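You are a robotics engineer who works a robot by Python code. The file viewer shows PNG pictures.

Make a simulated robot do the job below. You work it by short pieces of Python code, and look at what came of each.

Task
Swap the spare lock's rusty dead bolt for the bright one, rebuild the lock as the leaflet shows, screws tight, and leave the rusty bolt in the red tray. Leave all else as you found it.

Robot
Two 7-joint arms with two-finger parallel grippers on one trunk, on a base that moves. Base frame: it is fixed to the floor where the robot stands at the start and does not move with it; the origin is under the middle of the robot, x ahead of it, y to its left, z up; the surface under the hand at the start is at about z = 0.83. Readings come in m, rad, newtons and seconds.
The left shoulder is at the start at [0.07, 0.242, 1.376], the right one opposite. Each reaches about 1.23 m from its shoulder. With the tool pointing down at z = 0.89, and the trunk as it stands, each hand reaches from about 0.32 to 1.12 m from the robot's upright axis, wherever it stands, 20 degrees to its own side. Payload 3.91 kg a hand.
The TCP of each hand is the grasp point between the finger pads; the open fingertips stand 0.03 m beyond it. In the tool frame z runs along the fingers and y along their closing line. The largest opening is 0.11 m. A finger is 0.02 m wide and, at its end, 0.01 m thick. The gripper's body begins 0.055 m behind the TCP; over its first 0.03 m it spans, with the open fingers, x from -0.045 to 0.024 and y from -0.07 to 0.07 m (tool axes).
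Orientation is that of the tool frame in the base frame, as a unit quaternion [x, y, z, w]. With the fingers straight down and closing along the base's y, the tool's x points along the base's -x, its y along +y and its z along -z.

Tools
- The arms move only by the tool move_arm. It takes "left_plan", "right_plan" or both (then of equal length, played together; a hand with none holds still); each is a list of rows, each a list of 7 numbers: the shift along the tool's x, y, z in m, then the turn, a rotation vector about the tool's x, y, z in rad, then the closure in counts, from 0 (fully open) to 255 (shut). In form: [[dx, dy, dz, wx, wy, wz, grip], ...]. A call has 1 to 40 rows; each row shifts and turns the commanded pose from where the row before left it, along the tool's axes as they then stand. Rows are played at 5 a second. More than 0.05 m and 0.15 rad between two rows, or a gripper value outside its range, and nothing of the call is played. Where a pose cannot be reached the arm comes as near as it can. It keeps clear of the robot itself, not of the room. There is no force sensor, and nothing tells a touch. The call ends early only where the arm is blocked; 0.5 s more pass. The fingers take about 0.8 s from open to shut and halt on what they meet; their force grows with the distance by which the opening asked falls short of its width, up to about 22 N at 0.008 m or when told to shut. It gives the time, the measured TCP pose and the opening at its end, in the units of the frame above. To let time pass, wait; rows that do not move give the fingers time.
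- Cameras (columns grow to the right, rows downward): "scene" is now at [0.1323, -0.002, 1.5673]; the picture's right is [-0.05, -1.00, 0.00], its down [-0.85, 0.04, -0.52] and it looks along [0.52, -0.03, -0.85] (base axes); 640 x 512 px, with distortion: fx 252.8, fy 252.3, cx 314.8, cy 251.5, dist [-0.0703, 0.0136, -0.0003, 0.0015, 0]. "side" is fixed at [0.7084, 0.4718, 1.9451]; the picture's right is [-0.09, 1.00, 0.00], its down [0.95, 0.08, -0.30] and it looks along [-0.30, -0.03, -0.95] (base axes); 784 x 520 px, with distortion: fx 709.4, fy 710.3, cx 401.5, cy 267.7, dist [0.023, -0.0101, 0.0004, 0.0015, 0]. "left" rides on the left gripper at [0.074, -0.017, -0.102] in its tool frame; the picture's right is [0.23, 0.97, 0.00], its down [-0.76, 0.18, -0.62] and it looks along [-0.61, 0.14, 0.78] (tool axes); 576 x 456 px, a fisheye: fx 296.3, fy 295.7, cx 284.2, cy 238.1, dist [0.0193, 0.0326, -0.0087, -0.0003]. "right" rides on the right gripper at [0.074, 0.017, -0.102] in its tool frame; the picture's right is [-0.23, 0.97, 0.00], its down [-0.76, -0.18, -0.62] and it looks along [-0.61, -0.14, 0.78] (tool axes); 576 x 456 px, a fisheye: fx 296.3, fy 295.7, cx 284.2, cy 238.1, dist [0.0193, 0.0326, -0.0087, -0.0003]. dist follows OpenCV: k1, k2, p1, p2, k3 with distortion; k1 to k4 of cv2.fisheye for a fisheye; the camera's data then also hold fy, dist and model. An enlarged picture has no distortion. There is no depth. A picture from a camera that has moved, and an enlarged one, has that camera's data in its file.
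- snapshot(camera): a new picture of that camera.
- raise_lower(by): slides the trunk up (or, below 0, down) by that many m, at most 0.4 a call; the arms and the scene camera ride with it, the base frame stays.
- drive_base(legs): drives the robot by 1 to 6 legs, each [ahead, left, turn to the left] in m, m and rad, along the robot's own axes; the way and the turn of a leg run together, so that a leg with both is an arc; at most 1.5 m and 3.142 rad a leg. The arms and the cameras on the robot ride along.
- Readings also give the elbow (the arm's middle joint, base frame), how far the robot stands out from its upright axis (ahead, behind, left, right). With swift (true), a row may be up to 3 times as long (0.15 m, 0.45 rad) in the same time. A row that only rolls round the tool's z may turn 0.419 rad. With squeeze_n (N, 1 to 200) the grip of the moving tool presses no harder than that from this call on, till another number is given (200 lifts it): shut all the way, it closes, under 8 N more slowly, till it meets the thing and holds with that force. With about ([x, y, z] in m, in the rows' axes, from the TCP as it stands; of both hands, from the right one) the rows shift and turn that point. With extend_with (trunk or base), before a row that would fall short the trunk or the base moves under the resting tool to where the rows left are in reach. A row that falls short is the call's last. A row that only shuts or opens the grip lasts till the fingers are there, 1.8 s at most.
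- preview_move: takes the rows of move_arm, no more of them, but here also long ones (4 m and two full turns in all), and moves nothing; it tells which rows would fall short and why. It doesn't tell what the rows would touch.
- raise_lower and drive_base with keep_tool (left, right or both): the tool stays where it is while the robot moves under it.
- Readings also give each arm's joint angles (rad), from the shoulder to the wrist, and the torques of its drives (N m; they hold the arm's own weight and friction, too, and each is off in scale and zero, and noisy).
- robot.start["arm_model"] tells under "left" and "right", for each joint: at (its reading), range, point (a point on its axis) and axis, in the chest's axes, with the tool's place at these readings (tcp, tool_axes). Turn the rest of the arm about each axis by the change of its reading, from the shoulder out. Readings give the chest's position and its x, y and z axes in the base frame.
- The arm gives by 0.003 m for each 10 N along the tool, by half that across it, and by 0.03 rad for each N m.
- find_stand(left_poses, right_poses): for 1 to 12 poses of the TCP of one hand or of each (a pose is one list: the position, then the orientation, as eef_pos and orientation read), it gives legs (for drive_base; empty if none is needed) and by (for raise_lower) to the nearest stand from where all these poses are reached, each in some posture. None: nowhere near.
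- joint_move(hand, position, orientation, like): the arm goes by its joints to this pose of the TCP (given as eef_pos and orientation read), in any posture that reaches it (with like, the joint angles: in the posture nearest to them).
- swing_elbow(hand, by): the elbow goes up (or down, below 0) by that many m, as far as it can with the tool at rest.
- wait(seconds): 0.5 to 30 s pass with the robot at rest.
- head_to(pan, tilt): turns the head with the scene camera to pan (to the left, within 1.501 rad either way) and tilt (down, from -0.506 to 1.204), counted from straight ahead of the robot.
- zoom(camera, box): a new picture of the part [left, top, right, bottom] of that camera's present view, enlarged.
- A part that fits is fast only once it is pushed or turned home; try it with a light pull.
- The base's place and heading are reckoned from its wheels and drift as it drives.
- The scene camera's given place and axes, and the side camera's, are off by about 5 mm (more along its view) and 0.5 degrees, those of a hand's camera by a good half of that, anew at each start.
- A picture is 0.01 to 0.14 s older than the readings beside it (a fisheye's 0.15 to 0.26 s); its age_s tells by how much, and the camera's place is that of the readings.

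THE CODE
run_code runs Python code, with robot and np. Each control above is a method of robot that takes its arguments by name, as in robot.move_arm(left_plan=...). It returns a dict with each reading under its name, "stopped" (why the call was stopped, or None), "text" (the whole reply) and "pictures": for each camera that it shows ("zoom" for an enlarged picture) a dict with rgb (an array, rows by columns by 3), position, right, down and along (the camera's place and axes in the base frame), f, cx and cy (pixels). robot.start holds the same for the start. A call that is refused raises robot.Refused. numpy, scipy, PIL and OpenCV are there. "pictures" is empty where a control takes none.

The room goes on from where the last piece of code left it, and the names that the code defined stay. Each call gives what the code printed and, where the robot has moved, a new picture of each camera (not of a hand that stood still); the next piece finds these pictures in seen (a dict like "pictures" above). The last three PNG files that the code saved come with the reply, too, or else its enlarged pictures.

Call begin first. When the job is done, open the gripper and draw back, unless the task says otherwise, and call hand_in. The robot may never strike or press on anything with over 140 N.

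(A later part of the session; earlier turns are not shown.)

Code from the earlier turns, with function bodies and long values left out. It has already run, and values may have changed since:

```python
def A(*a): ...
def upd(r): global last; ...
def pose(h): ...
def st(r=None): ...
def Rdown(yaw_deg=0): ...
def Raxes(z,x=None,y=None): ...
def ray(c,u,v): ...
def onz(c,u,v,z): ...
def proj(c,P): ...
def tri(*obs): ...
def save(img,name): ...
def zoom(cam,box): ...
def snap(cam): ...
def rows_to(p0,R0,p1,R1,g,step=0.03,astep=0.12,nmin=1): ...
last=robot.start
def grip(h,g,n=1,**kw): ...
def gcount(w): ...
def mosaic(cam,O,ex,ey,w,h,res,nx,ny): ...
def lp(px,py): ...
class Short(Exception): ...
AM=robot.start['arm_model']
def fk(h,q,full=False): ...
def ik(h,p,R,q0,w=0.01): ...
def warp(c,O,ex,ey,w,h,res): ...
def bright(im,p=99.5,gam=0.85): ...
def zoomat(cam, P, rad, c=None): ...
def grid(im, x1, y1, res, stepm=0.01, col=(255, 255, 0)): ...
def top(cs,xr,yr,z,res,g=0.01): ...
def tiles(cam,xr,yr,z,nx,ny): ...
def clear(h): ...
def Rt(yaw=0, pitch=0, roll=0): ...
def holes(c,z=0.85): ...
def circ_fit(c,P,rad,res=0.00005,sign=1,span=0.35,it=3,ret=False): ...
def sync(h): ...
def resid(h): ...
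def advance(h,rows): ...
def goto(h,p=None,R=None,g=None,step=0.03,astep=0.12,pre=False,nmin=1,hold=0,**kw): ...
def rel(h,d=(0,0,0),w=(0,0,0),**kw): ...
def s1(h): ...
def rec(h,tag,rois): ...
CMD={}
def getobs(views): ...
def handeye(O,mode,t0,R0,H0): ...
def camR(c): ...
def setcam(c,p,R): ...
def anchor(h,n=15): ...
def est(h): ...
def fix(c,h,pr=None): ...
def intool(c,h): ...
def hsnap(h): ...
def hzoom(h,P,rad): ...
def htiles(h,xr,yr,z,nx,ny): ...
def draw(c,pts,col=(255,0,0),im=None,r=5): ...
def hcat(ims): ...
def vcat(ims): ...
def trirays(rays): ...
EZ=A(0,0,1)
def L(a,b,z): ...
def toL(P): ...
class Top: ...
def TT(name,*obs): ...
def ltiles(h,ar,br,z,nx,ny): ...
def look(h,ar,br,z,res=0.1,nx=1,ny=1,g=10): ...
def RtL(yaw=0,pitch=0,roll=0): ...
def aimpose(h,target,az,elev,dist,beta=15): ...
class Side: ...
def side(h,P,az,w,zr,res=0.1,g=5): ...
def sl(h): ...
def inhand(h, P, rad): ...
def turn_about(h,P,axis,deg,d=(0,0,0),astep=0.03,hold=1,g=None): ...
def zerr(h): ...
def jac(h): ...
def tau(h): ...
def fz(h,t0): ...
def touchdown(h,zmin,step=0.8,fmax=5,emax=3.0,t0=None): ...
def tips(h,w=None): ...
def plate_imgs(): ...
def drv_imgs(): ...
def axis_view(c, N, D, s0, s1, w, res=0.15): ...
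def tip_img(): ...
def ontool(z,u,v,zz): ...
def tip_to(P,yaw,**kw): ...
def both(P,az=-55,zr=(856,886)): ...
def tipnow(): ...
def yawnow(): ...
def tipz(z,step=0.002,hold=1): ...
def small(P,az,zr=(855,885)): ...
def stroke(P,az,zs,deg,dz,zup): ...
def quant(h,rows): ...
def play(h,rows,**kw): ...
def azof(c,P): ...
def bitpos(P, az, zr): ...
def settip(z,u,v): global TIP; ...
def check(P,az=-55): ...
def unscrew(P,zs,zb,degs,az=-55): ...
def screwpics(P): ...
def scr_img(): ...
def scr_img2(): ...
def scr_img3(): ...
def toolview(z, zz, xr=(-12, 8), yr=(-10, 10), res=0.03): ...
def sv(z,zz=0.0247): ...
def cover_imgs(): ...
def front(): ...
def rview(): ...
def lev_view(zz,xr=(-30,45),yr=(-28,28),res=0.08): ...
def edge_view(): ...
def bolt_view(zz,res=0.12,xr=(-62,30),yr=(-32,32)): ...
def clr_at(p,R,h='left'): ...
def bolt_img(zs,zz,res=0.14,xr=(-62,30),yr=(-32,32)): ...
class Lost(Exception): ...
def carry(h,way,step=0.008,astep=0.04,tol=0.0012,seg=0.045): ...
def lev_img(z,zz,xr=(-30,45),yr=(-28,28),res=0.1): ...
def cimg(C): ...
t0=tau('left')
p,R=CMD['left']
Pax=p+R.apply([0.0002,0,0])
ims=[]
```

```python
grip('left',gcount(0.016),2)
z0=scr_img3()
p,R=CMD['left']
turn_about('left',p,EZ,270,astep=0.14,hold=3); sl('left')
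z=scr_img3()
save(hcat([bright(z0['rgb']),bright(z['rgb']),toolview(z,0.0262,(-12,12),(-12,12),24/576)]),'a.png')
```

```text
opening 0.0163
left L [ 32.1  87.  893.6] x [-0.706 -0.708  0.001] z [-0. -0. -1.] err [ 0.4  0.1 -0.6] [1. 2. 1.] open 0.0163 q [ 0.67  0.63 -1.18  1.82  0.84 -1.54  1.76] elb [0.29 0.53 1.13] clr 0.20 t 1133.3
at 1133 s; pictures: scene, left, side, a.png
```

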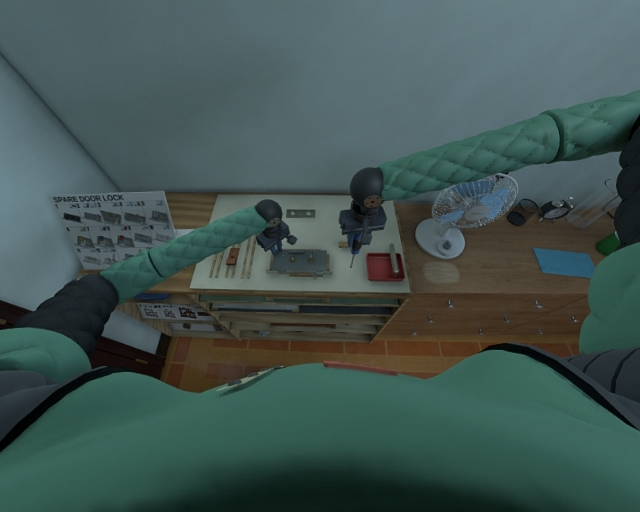

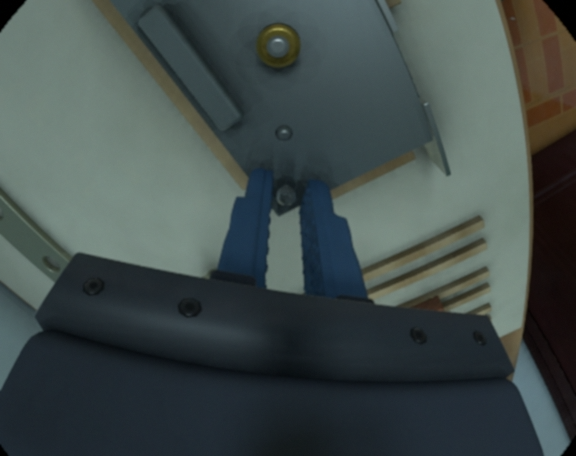

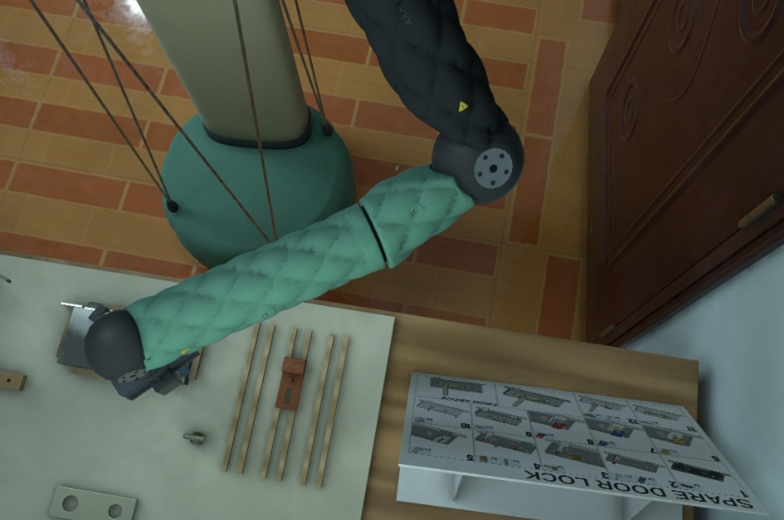

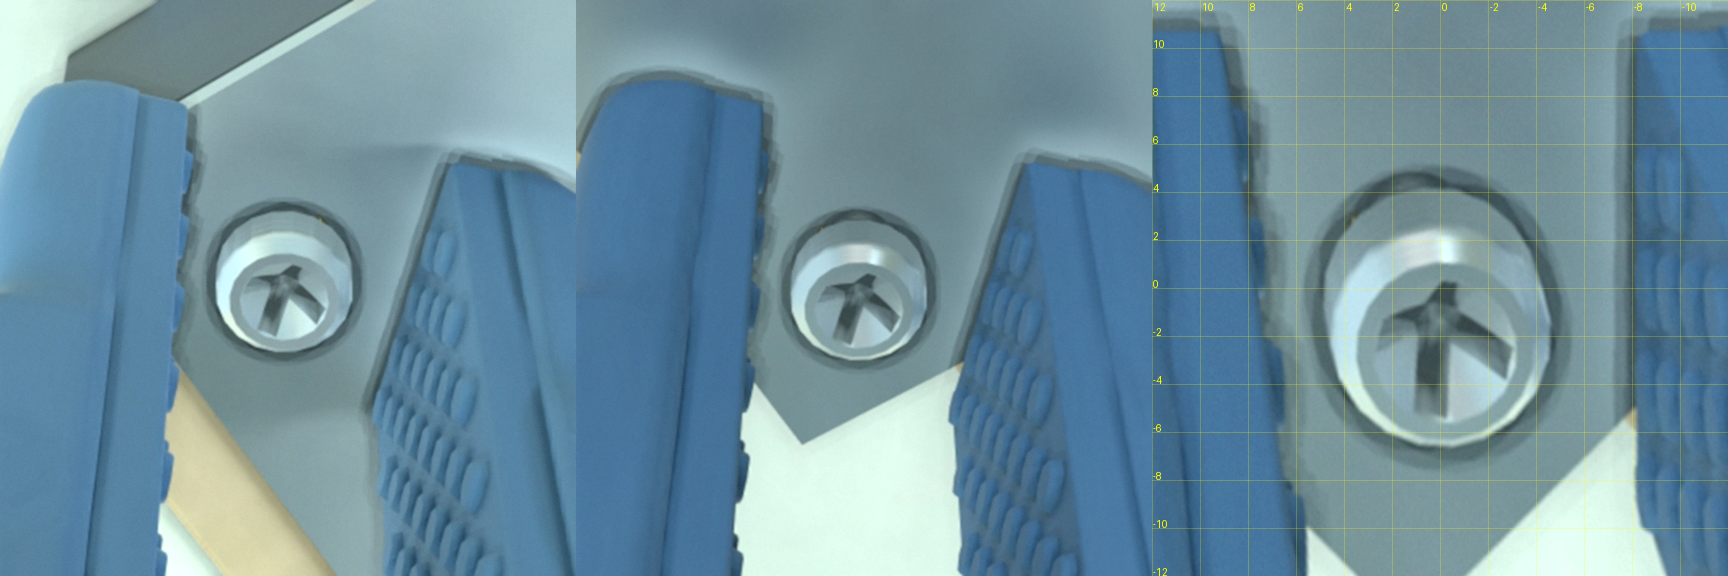

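```python
grip('left',255,2,squeeze_n=7)
ims=[bright(scr_img3()['rgb'])]
rel('left',[0,0,-0.0004],hold=1)
p,R=CMD['left']
for k in range(2):
    turn_about('left',p,EZ,-135,d=(0,0,-0.00025),astep=0.12,hold=2); sl('left')
    ims.append(bright(scr_img3()['rgb']))
    if abs(last['left_opening']-0.0082)>0.001: break
t0=tau('left'); c0=zoomat('scene',L(32,87,868),0.025)
pulls=[]
for k in range(3):
    rel('left',[0,0,0.001],hold=2); print(round(toL(CMD['left'][0])[2],1),round(zerr('left'),1),round(fz('left',t0),1))
    pulls.append(bright(scr_img3()['rgb']))
save(vcat([hcat(ims),hcat(pulls)]),'a.png')
```

```text
opening 0.0085
left L [ 32.1  87.  893. ] x [-0.001  1.     0.001] z [-0.     0.001 -1.   ] err [ 0.5  0.5 -0.4] [ 2. -3.  4.] open 0.0085 q [ 0.99  0.68 -1.6   1.82  1.01 -1.32 -0.42] elb [0.36 0.55 1.23] clr 0.19 t 1139.5
left L [ 32.1  87.  892.7] x [ 0.708 -0.706  0.001] z [ 0.001 -0.001 -1.   ] err [ 0.6  0.8 -0.5] [5. 1. 2.] open 0.0084 q [ 1.27  0.63 -1.96  1.82  1.14 -1.11 -2.66] elb [0.42 0.54 1.32] clr 0.19 t 1144.0
893.7 -1.4 -0.8
894.7 -2.0 -4.1
895.7 -0.8 -1.7
at 1146 s; pictures: scene, left, side, a.png
```

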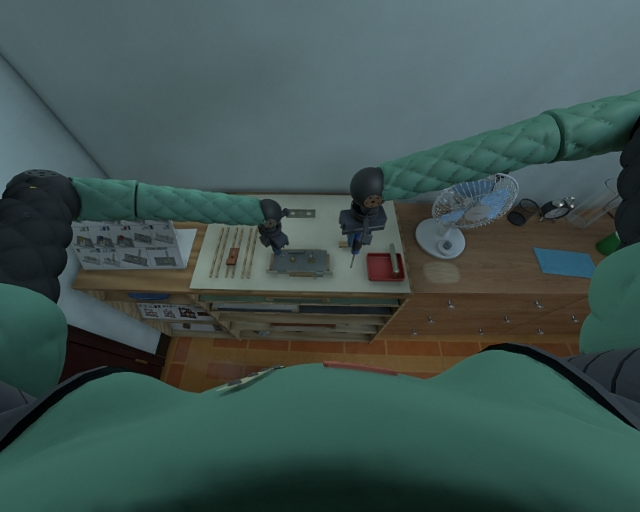

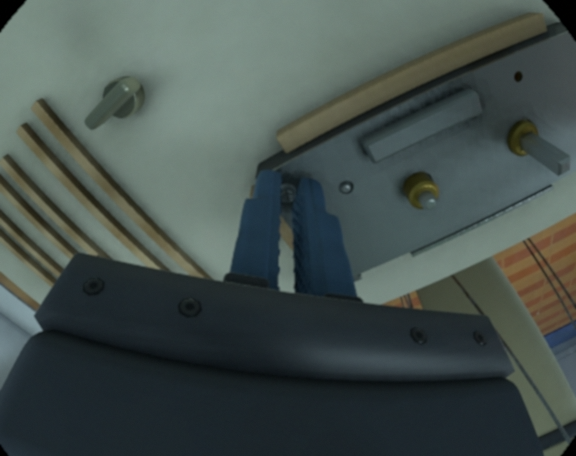

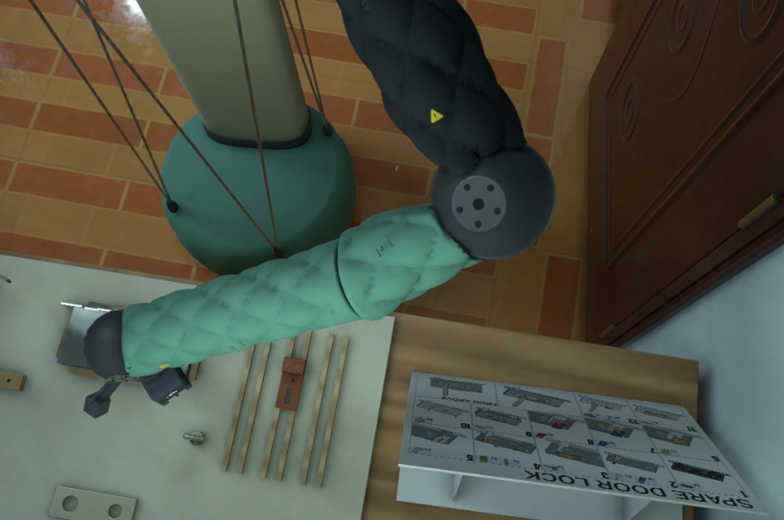

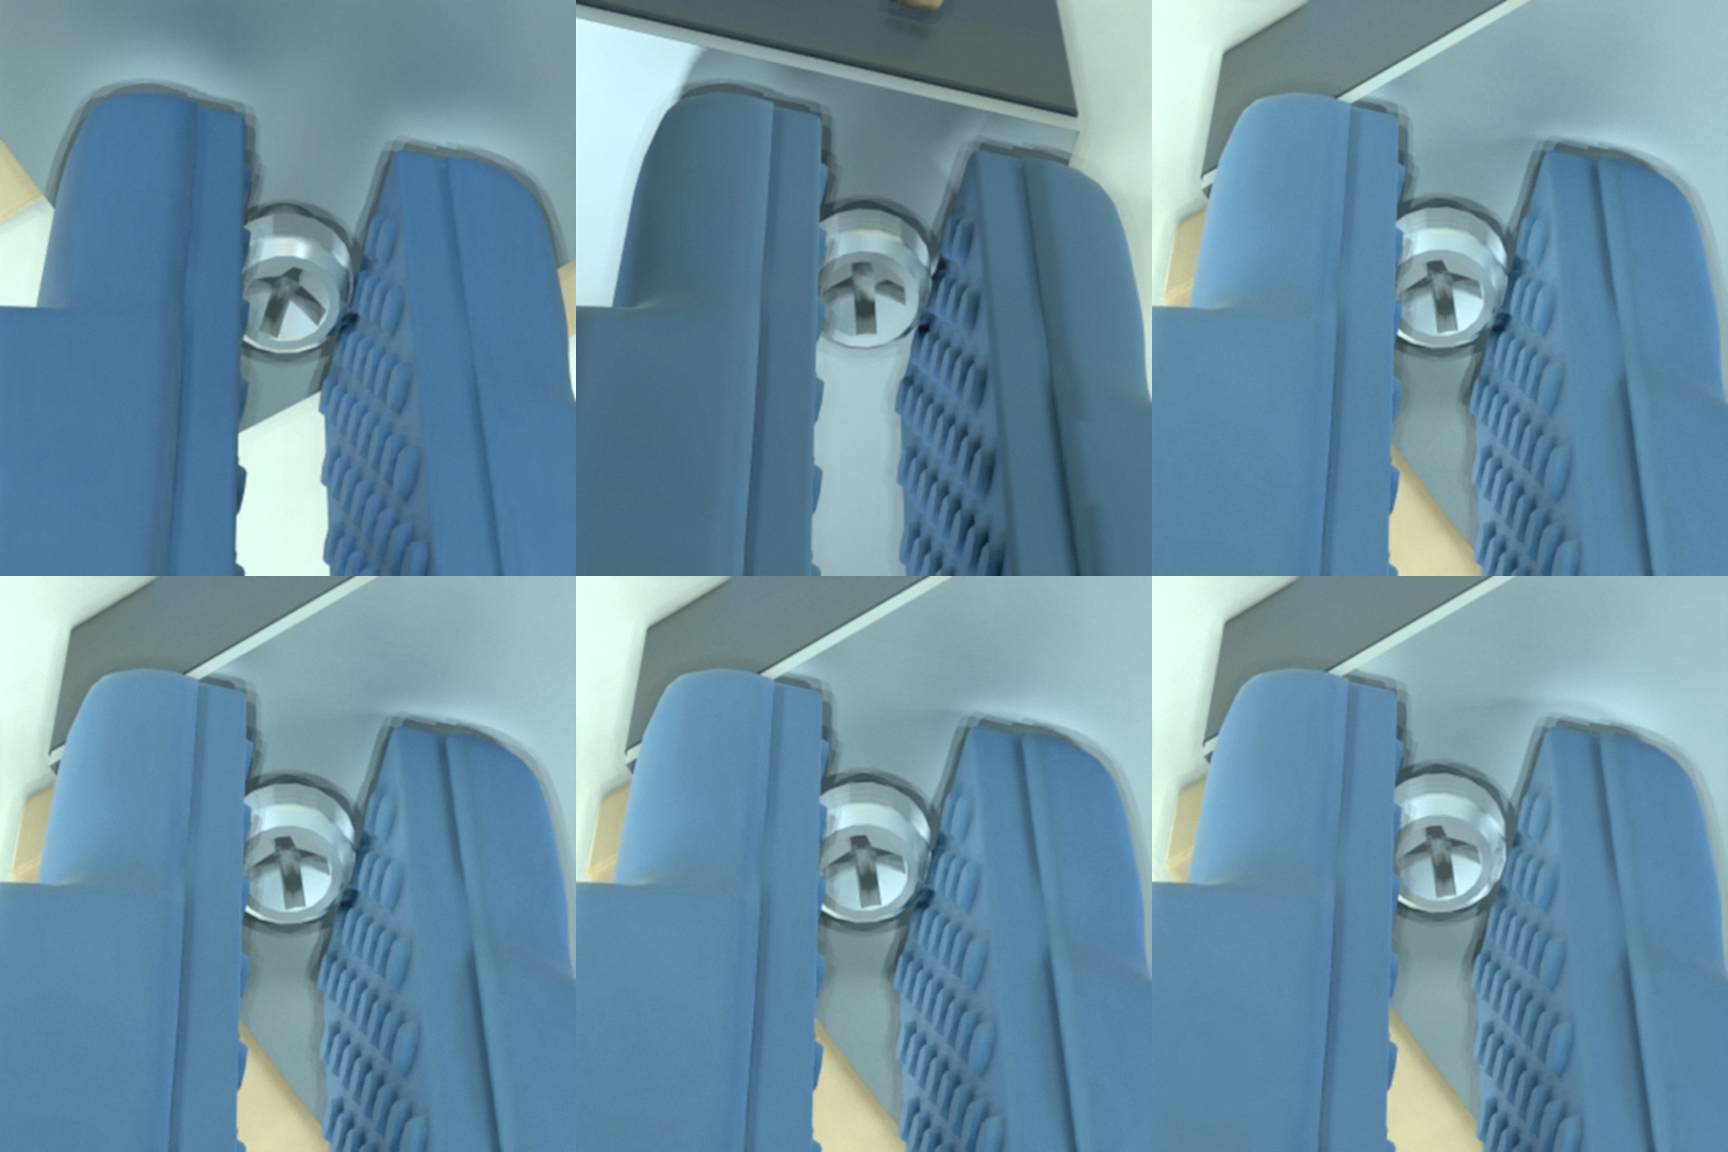

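```python
rel('left',[0,0,-0.001],hold=1)
grip('left',gcount(0.018),2)
rel('left',[0,0,0.035],step=0.008)
goto('left',L(62,60,935),RtL(-160),step=0.02,astep=0.14)
goto('left',L(70,-20,935),RtL(-90),step=0.02,astep=0.14)
goto('left',L(79.6,-210.1,935),RtL(-90),step=0.02)
goto('left',L(79.6,-210.1,896),step=0.01,hold=3); sl('left')
z=scr_img3()
save(hcat([bright(z['rgb']),toolview(z,0.041,(-12,12),(-12,12),0.04)]),'a.png')
```

```text
opening 0.0183
left L [  79.6 -210.1  896. ] x [-0.  1.  0.] z [-0.  0. -1.] err [ 2.3 -0.  -0.1] [-0. -3.  2.] open 0.0183 q [ 1.03  0.15 -1.62  1.47  1.03 -1.4  -0.27] elb [0.45 0.29 1.2 ] clr 0.23 t 1157.8
at 1158 s; pictures: scene, left, side, a.png
```

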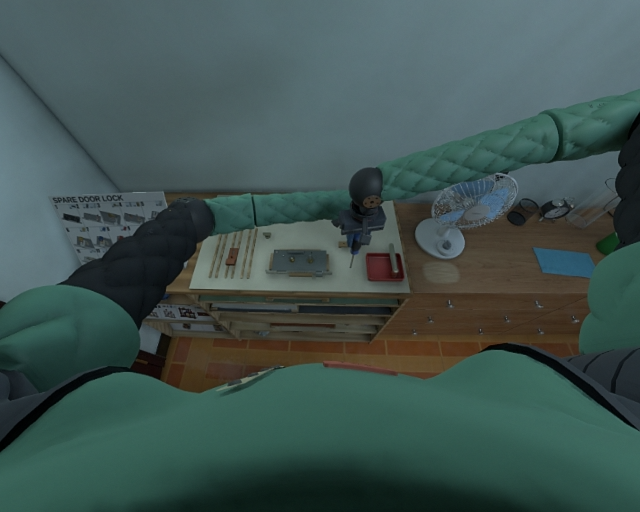

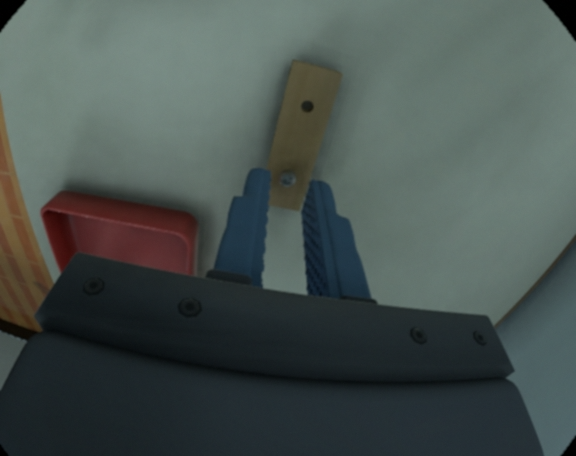

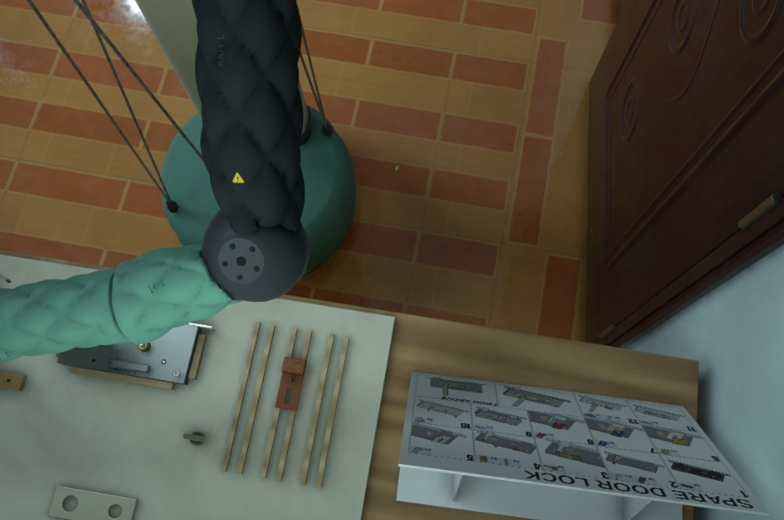

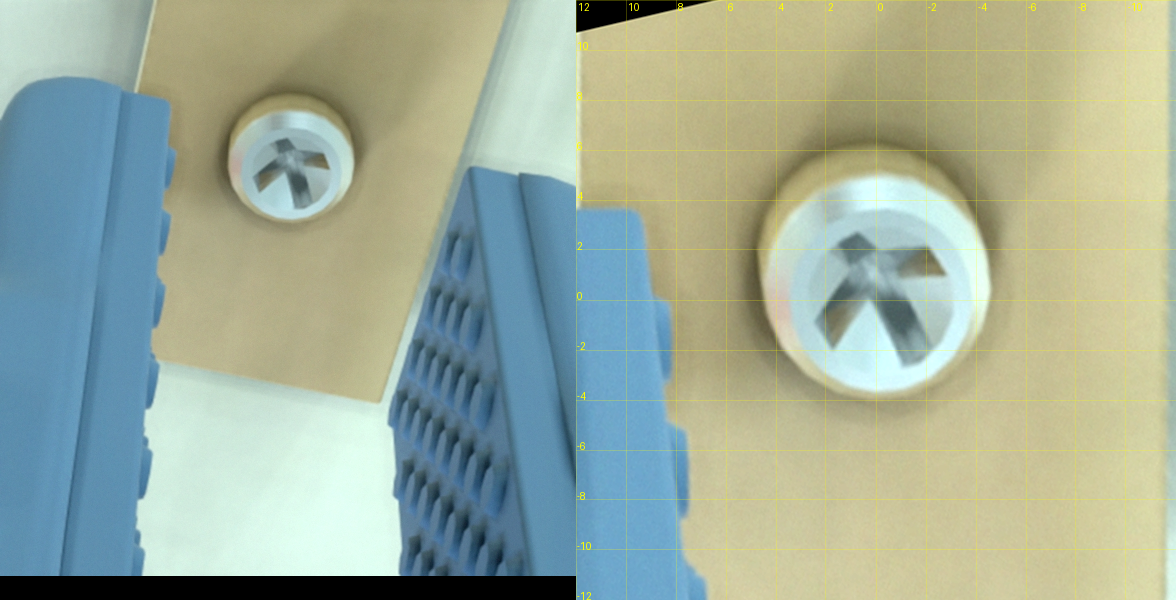

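```python
goto('left',L(79.6,-210.1,885),step=0.004,hold=1); t0=tau('left')
goto('left',L(79.6,-210.0,881.9),step=0.0011,hold=2); print(fz('left',t0))
z0=scr_img3()
grip('left',255,3,squeeze_n=7)
rel('left',[0,0,0.004],step=0.001,hold=1)
rel('left',[0,0,0.010],step=0.002,hold=2); z1=scr_img3()
save(hcat([bright(z0['rgb']),bright(z1['rgb'])]),'b.png')
assert abs(last['left_opening']-0.0083)<0.0008
carry('left',[(L(79,-205,910),None),(L(40,-70,910),None),(L(31.8,-46.0,910),None)],step=0.006,tol=0.0007)
goto('left',L(31.8,-46.0,903),step=0.002,hold=3); sl('left')
z=scr_img3()
save(hcat([bright(z['rgb']),toolview(z,(903-861.6)/1000,(-12,12),(-12,12),24/576),toolview(z,0.0365,(-12,12),(-12,12),24/576)]),'a.png')
```

```text
-0.35596189568177933
opening 0.0078
left L [ 31.8 -46.  903. ] x [-0.  1.  0.] z [-0.  0. -1.] err [ 1.3 -0.4 -1.6] [ 1. -2.  5.] open 0.0078 q [ 1.03  0.46 -1.64  1.76  1.01 -1.37 -0.27] elb [0.42 0.45 1.21] clr 0.21 t 1174.2
at 1174 s; pictures: scene, left, side, b.png, a.png
```

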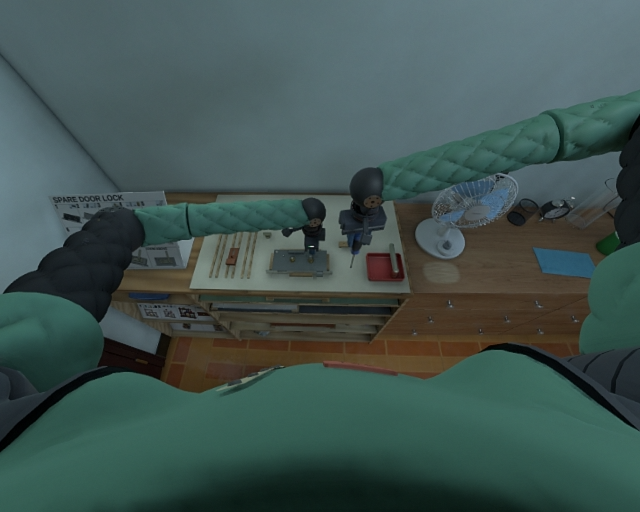

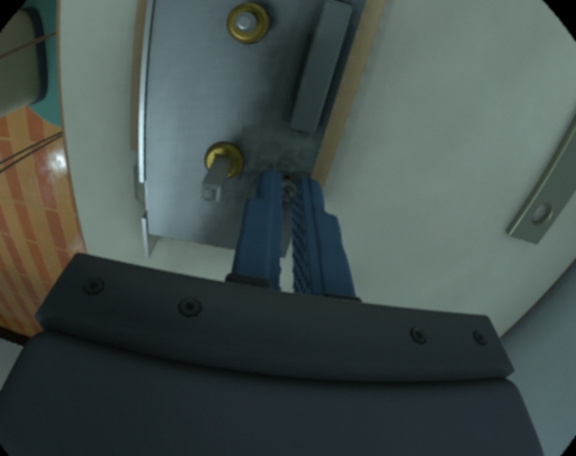

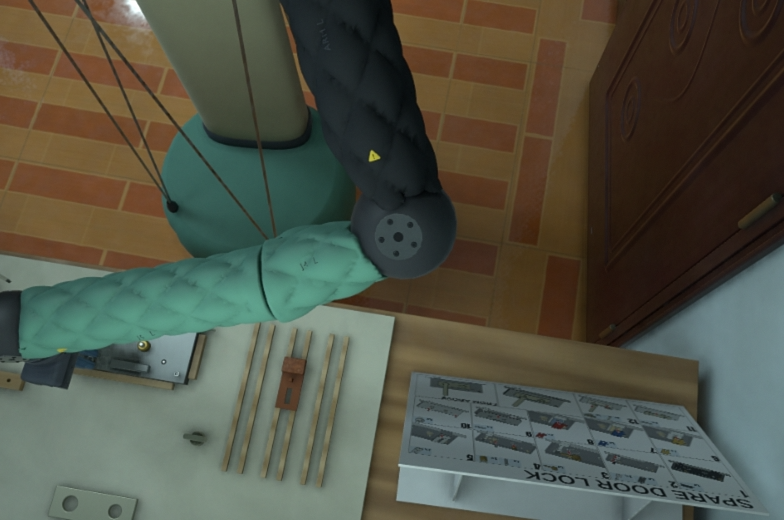

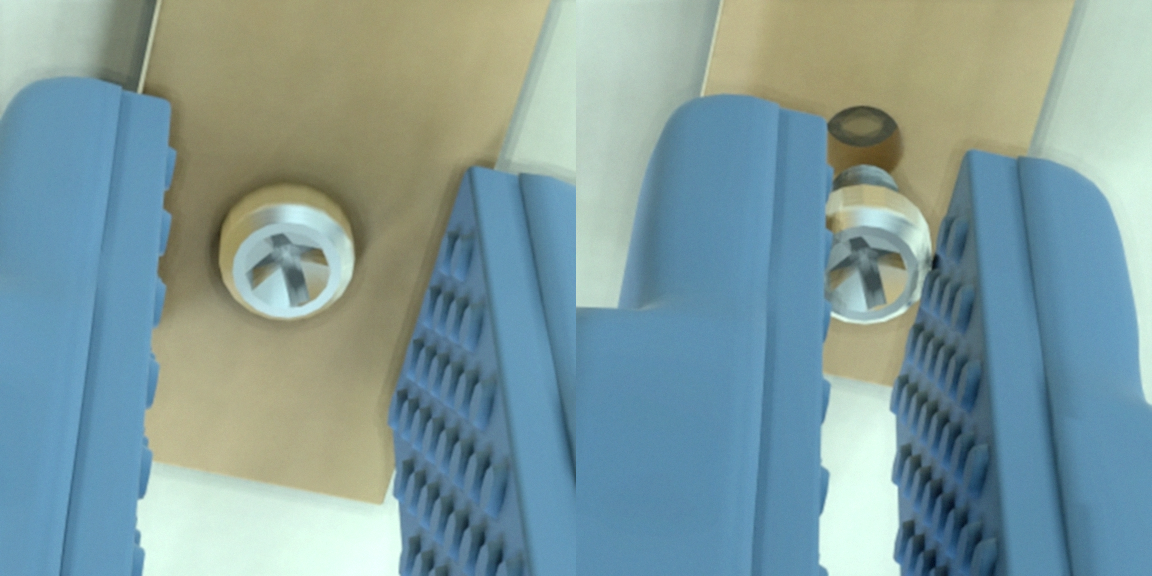

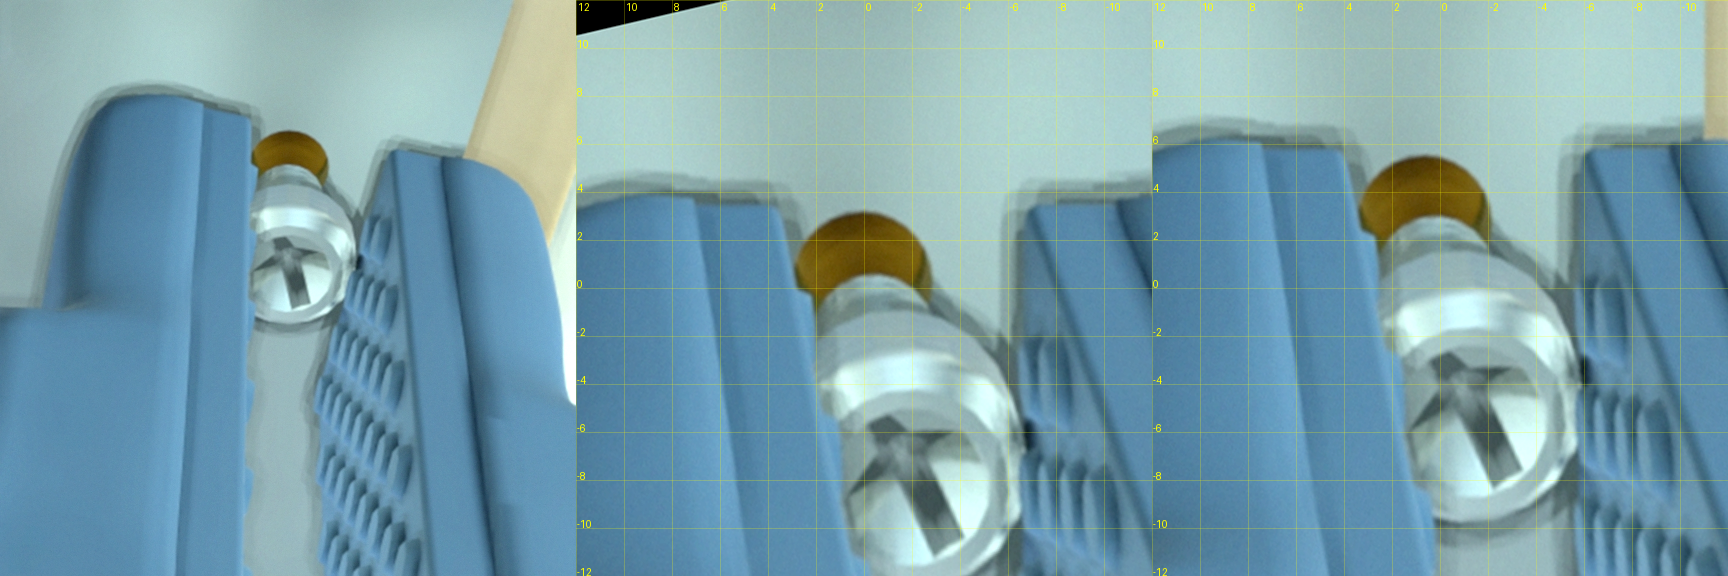

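```python
goto('left',L(31.8,-46.0,900),step=0.0015,hold=2); t0=tau('left')
ims=[]
for zc in (898.2,897.2,896.2,895.2,894.4,893.7):
    goto('left',L(31.8,-46.0,zc),hold=2); f=fz('left',t0); print(zc,round(zerr('left'),1),round(f,1))
    ims.append(bright(scr_img3()['rgb']))
    if f>3: break
save(vcat([hcat(ims[:3])]+([hcat(ims[3:])] if len(ims)>3 else [])),'a.png')
```

```text
898.2 0.4 1.9
897.2 -0.2 -0.1
896.2 0.8 0.7
895.2 1.8 4.0
at 1178 s; pictures: scene, left, side, a.png
```

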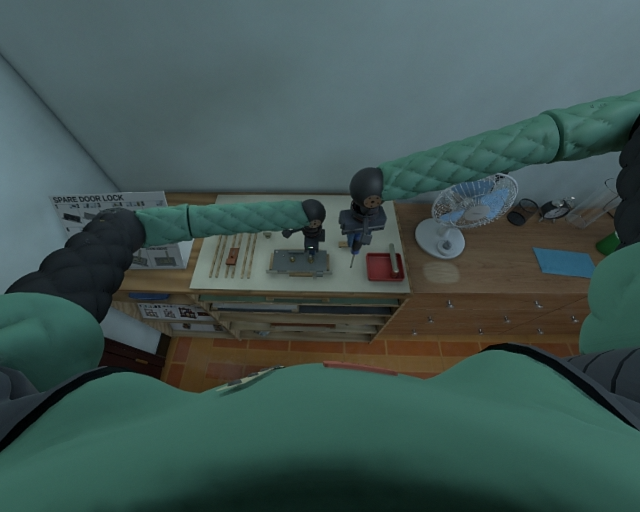

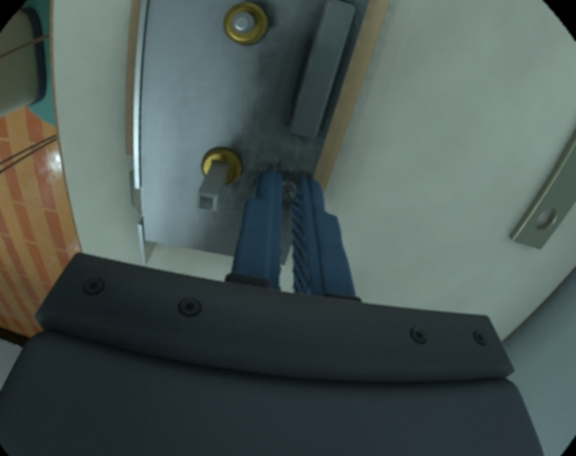

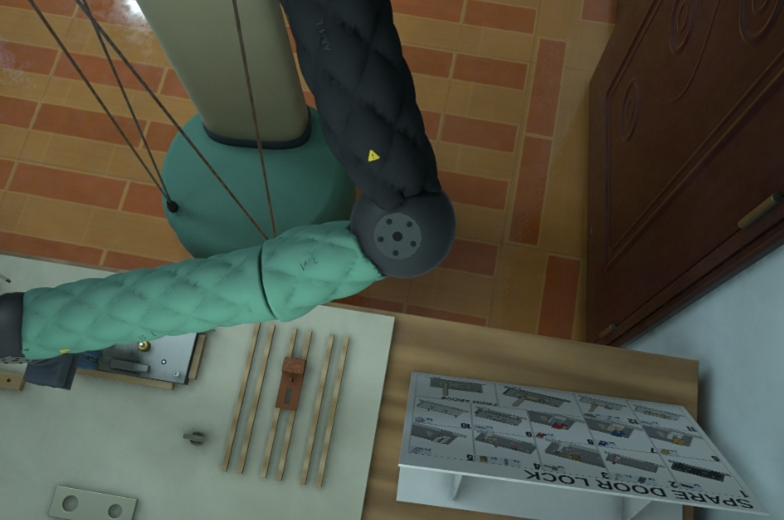

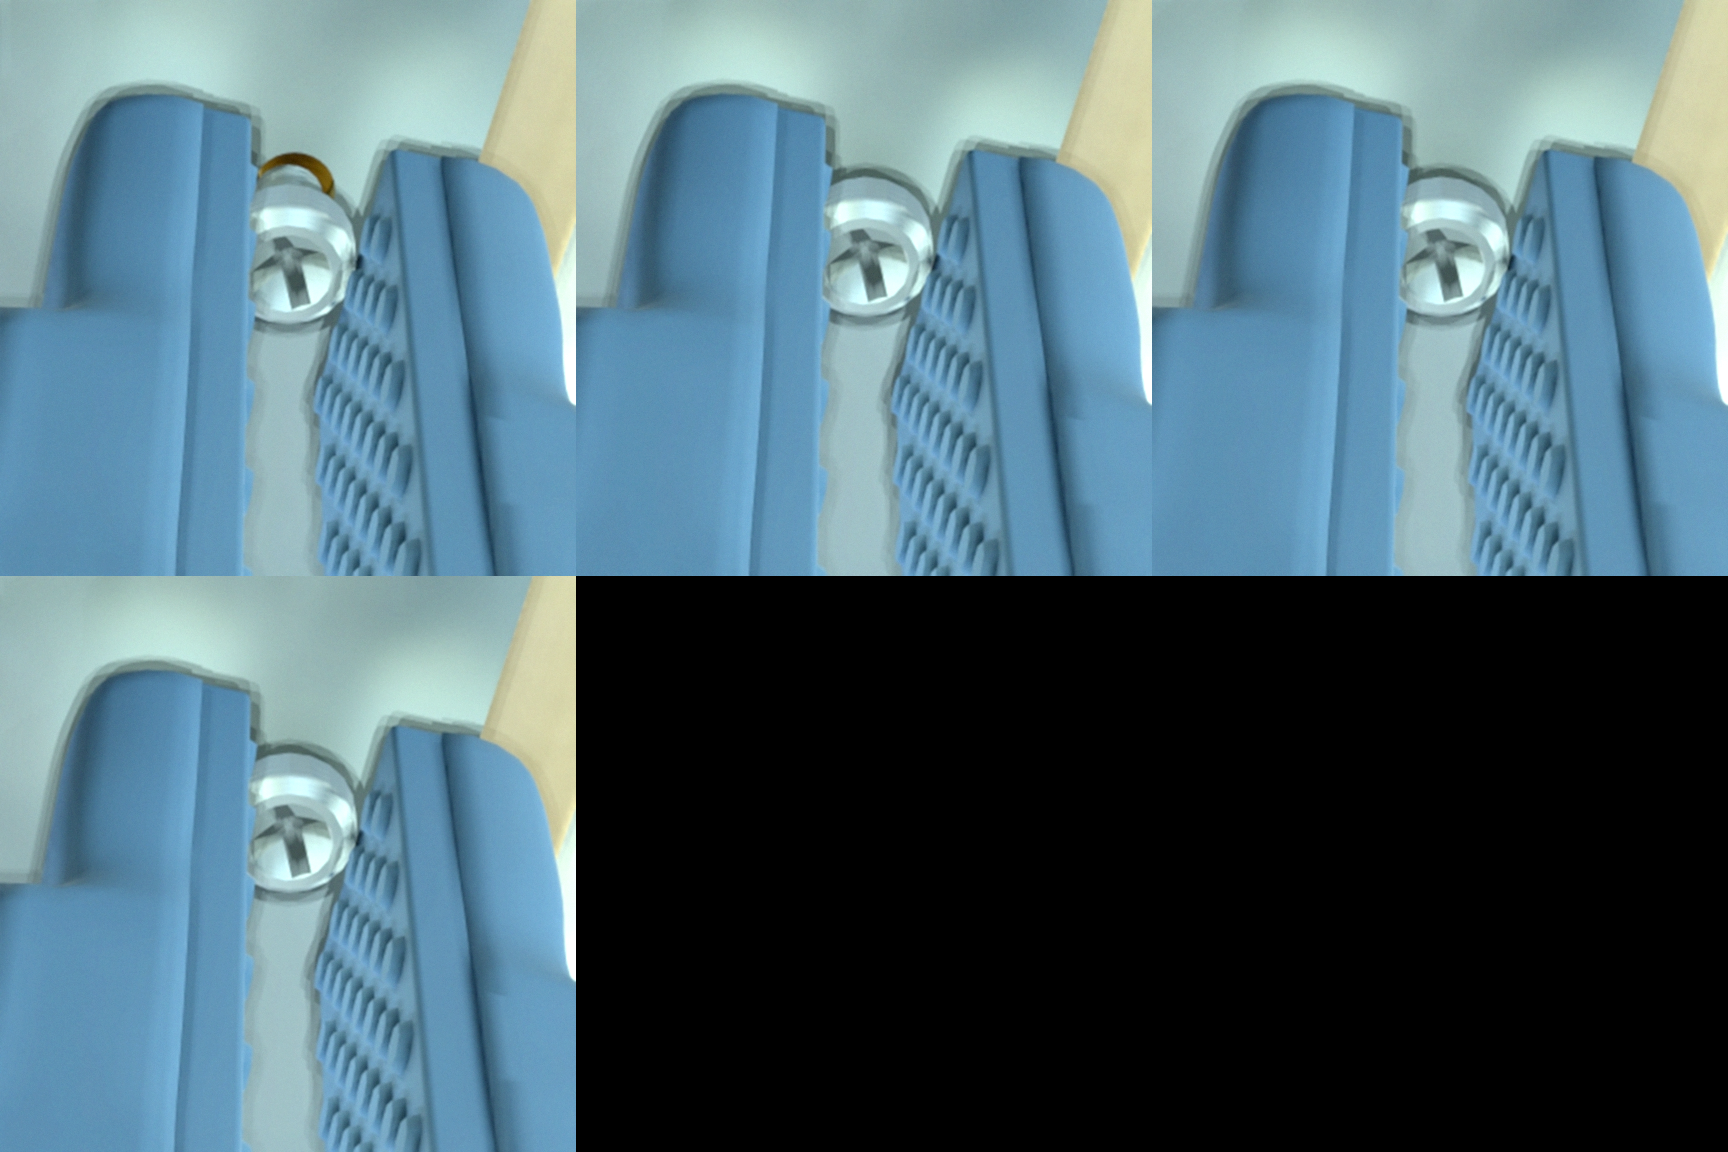

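```python
goto('left',L(31.8,-45.8,895.6),hold=1)
p,R=CMD['left']; ims=[]
for k in range(3):
    turn_about('left',p,EZ,-45,d=(0,0,-0.00015),astep=0.1,hold=2); sl('left')
    ims.append(bright(scr_img3()['rgb']))
    if abs(last['left_opening']-0.008)>0.001: break
grip('left',gcount(0.015),2)
ims2=[bright(scr_img3()['rgb'])]
turn_about('left',CMD['left'][0],EZ,225,astep=0.14,hold=3); sl('left')
z=scr_img3(); ims2+=[bright(z['rgb']),toolview(z,0.0262,(-12,12),(-12,12),24/576)]
save(vcat([hcat(ims),hcat(ims2)]),'a.png')
c=zoomat('scene',L(32,-46,868),0.03); save(bright(c['rgb']),'b.png')
```

```text
left L [ 31.8 -45.8 895.5] x [0.707 0.707 0.   ] z [-0.  0. -1.] err [1.  0.9 0.8] [-0. -0.  3.] open 0.0079 q [ 1.12  0.45 -1.76  1.75  1.07 -1.28 -1.01] elb [0.44 0.45 1.25] clr 0.21 t 1180.7
left L [ 31.8 -45.8 895.4] x [ 1.     0.001 -0.   ] z [-0.  0. -1.] err [1.1 1.2 0.8] [7. 2. 5.] open 0.0079 q [ 1.21  0.43 -1.88  1.75  1.13 -1.21 -1.75] elb [0.46 0.43 1.28] clr 0.21 t 1182.8
left L [ 31.8 -45.8 895.3] x [ 0.708 -0.706 -0.   ] z [-0.  0. -1.] err [ 0.9 -0.6 -0.7] [7. 1. 4.] open 0.0078 q [ 1.3   0.39 -2.    1.75  1.18 -1.12 -2.5 ] elb [0.48 0.42 1.32] clr 0.23 t 1184.9
opening 0.0148
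left L [ 31.8 -45.8 895.3] x [-1.    -0.001 -0.001] z [ 0.001 -0.001 -1.   ] err [ 1.1 -0.6 -1.4] [1. 3. 7.] open 0.0148 q [ 0.8   0.45 -1.37  1.75  0.87 -1.53  1.17] elb [0.36 0.44 1.13] clr 0.22 t 1192.2
at 1192 s; pictures: scene, left, side, a.png, b.png
```

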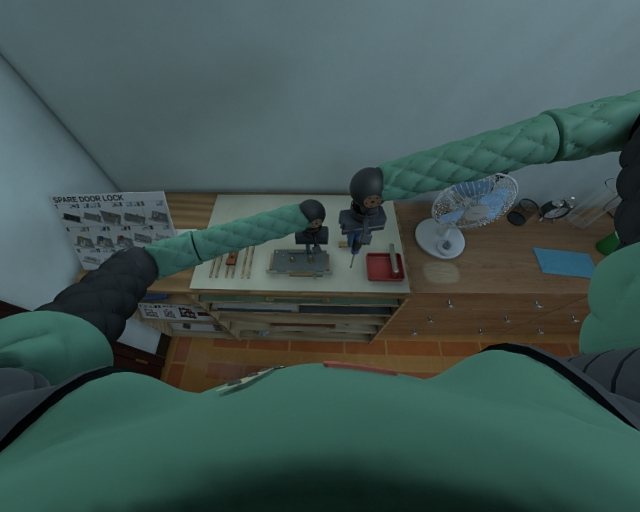

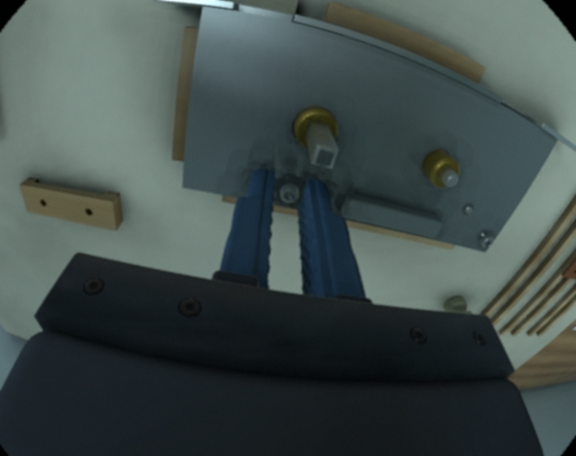

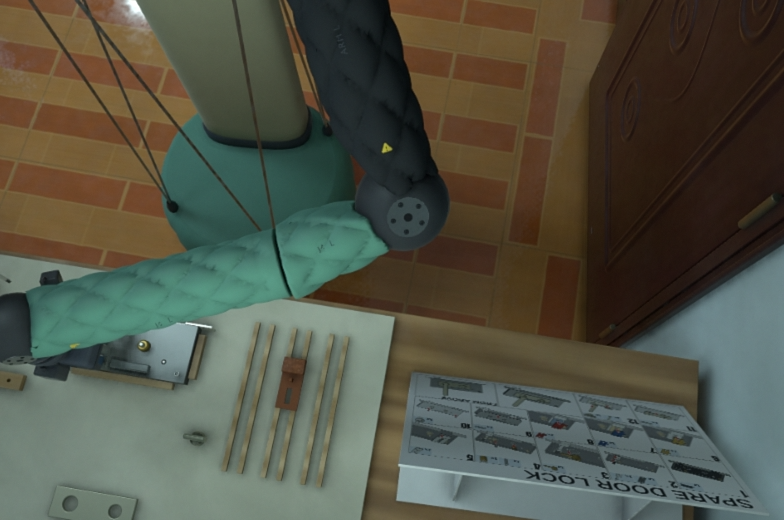

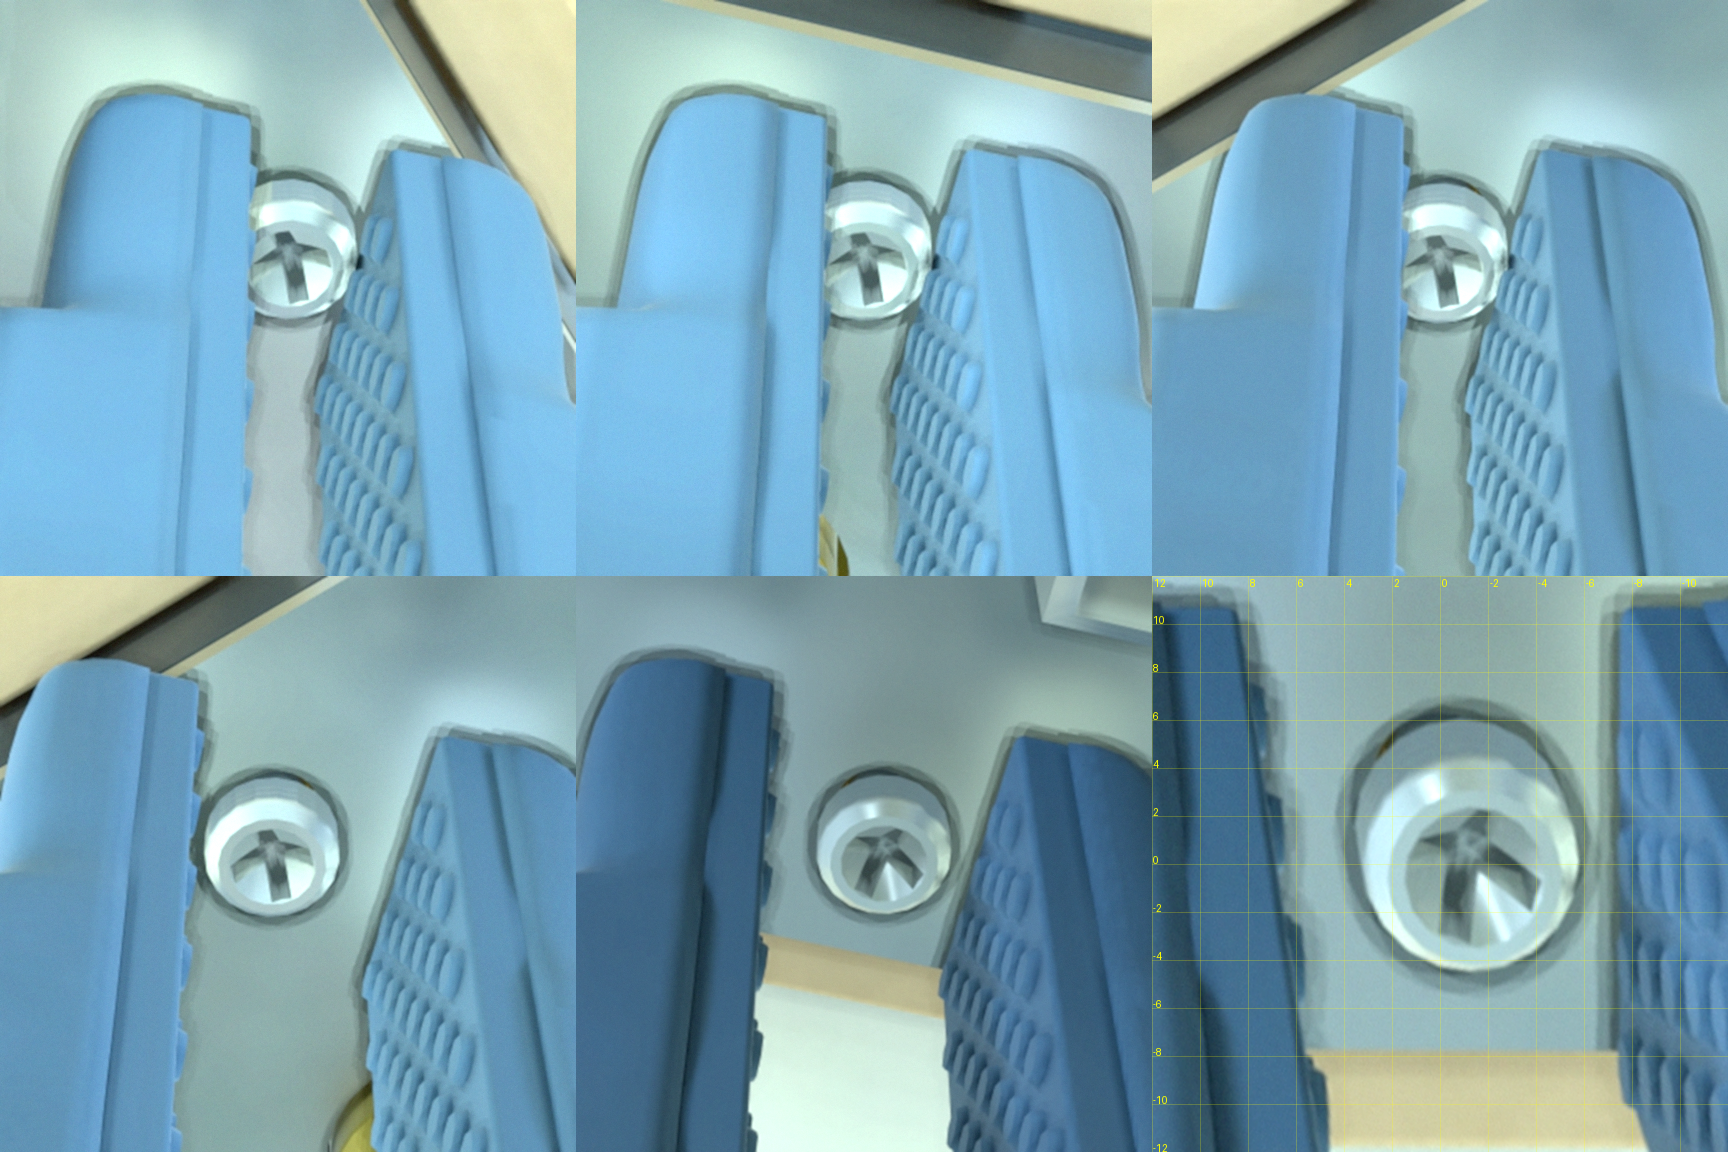

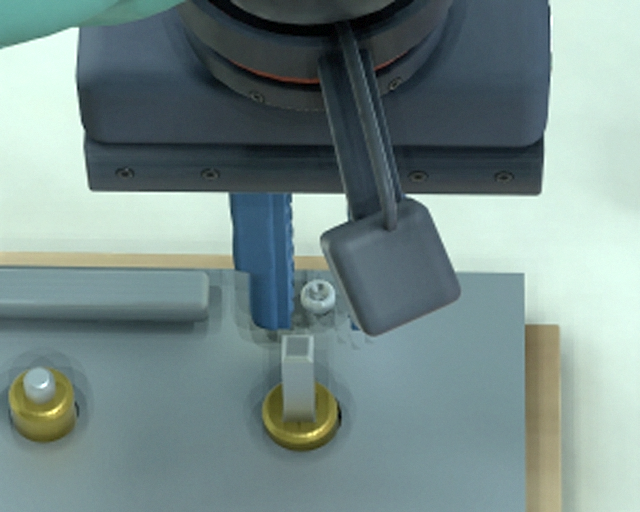

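```python
goto('left',L(31.7,-44.8,894.4),hold=2)
grip('left',255,2,squeeze_n=7)
ims=[bright(scr_img3()['rgb'])]
rel('left',[0,0,-0.0004],hold=1)
p,R=CMD['left']
for k in range(2):
    turn_about('left',p,EZ,-112.5,d=(0,0,-0.00025),astep=0.12,hold=2); sl('left')
    ims.append(bright(scr_img3()['rgb']))
    if abs(last['left_opening']-0.0082)>0.001: break
t0=tau('left'); pulls=[]
for k in range(3):
    rel('left',[0,0,0.001],hold=2); print(round(toL(CMD['left'][0])[2],1),round(zerr('left'),1),round(fz('left',t0),1))
    pulls.append(bright(scr_img3()['rgb']))
save(vcat([hcat(ims),hcat(pulls)]),'a.png')
```

```text
opening 0.0081
left L [ 31.7 -44.8 893.8] x [ 0.381  0.925 -0.001] z [-0.001 -0.001 -1.   ] err [ 2.3 -0.5 -0.1] [-1.  1.  6.] open 0.0081 q [ 1.07  0.46 -1.71  1.75  1.04 -1.32 -0.64] elb [0.43 0.45 1.23] clr 0.21 t 1198.3
left L [ 31.7 -44.8 893.5] x [ 0.709 -0.706 -0.   ] z [-0.  0. -1.] err [ 2.2 -0.3 -0.2] [7. 2. 3.] open 0.0081 q [ 1.3   0.4  -2.    1.75  1.18 -1.12 -2.5 ] elb [0.48 0.42 1.32] clr 0.22 t 1202.2
894.5 -1.2 -2.4
895.5 -2.1 -5.8
896.5 -2.8 -7.9
at 1205 s; pictures: scene, left, side, a.png
```

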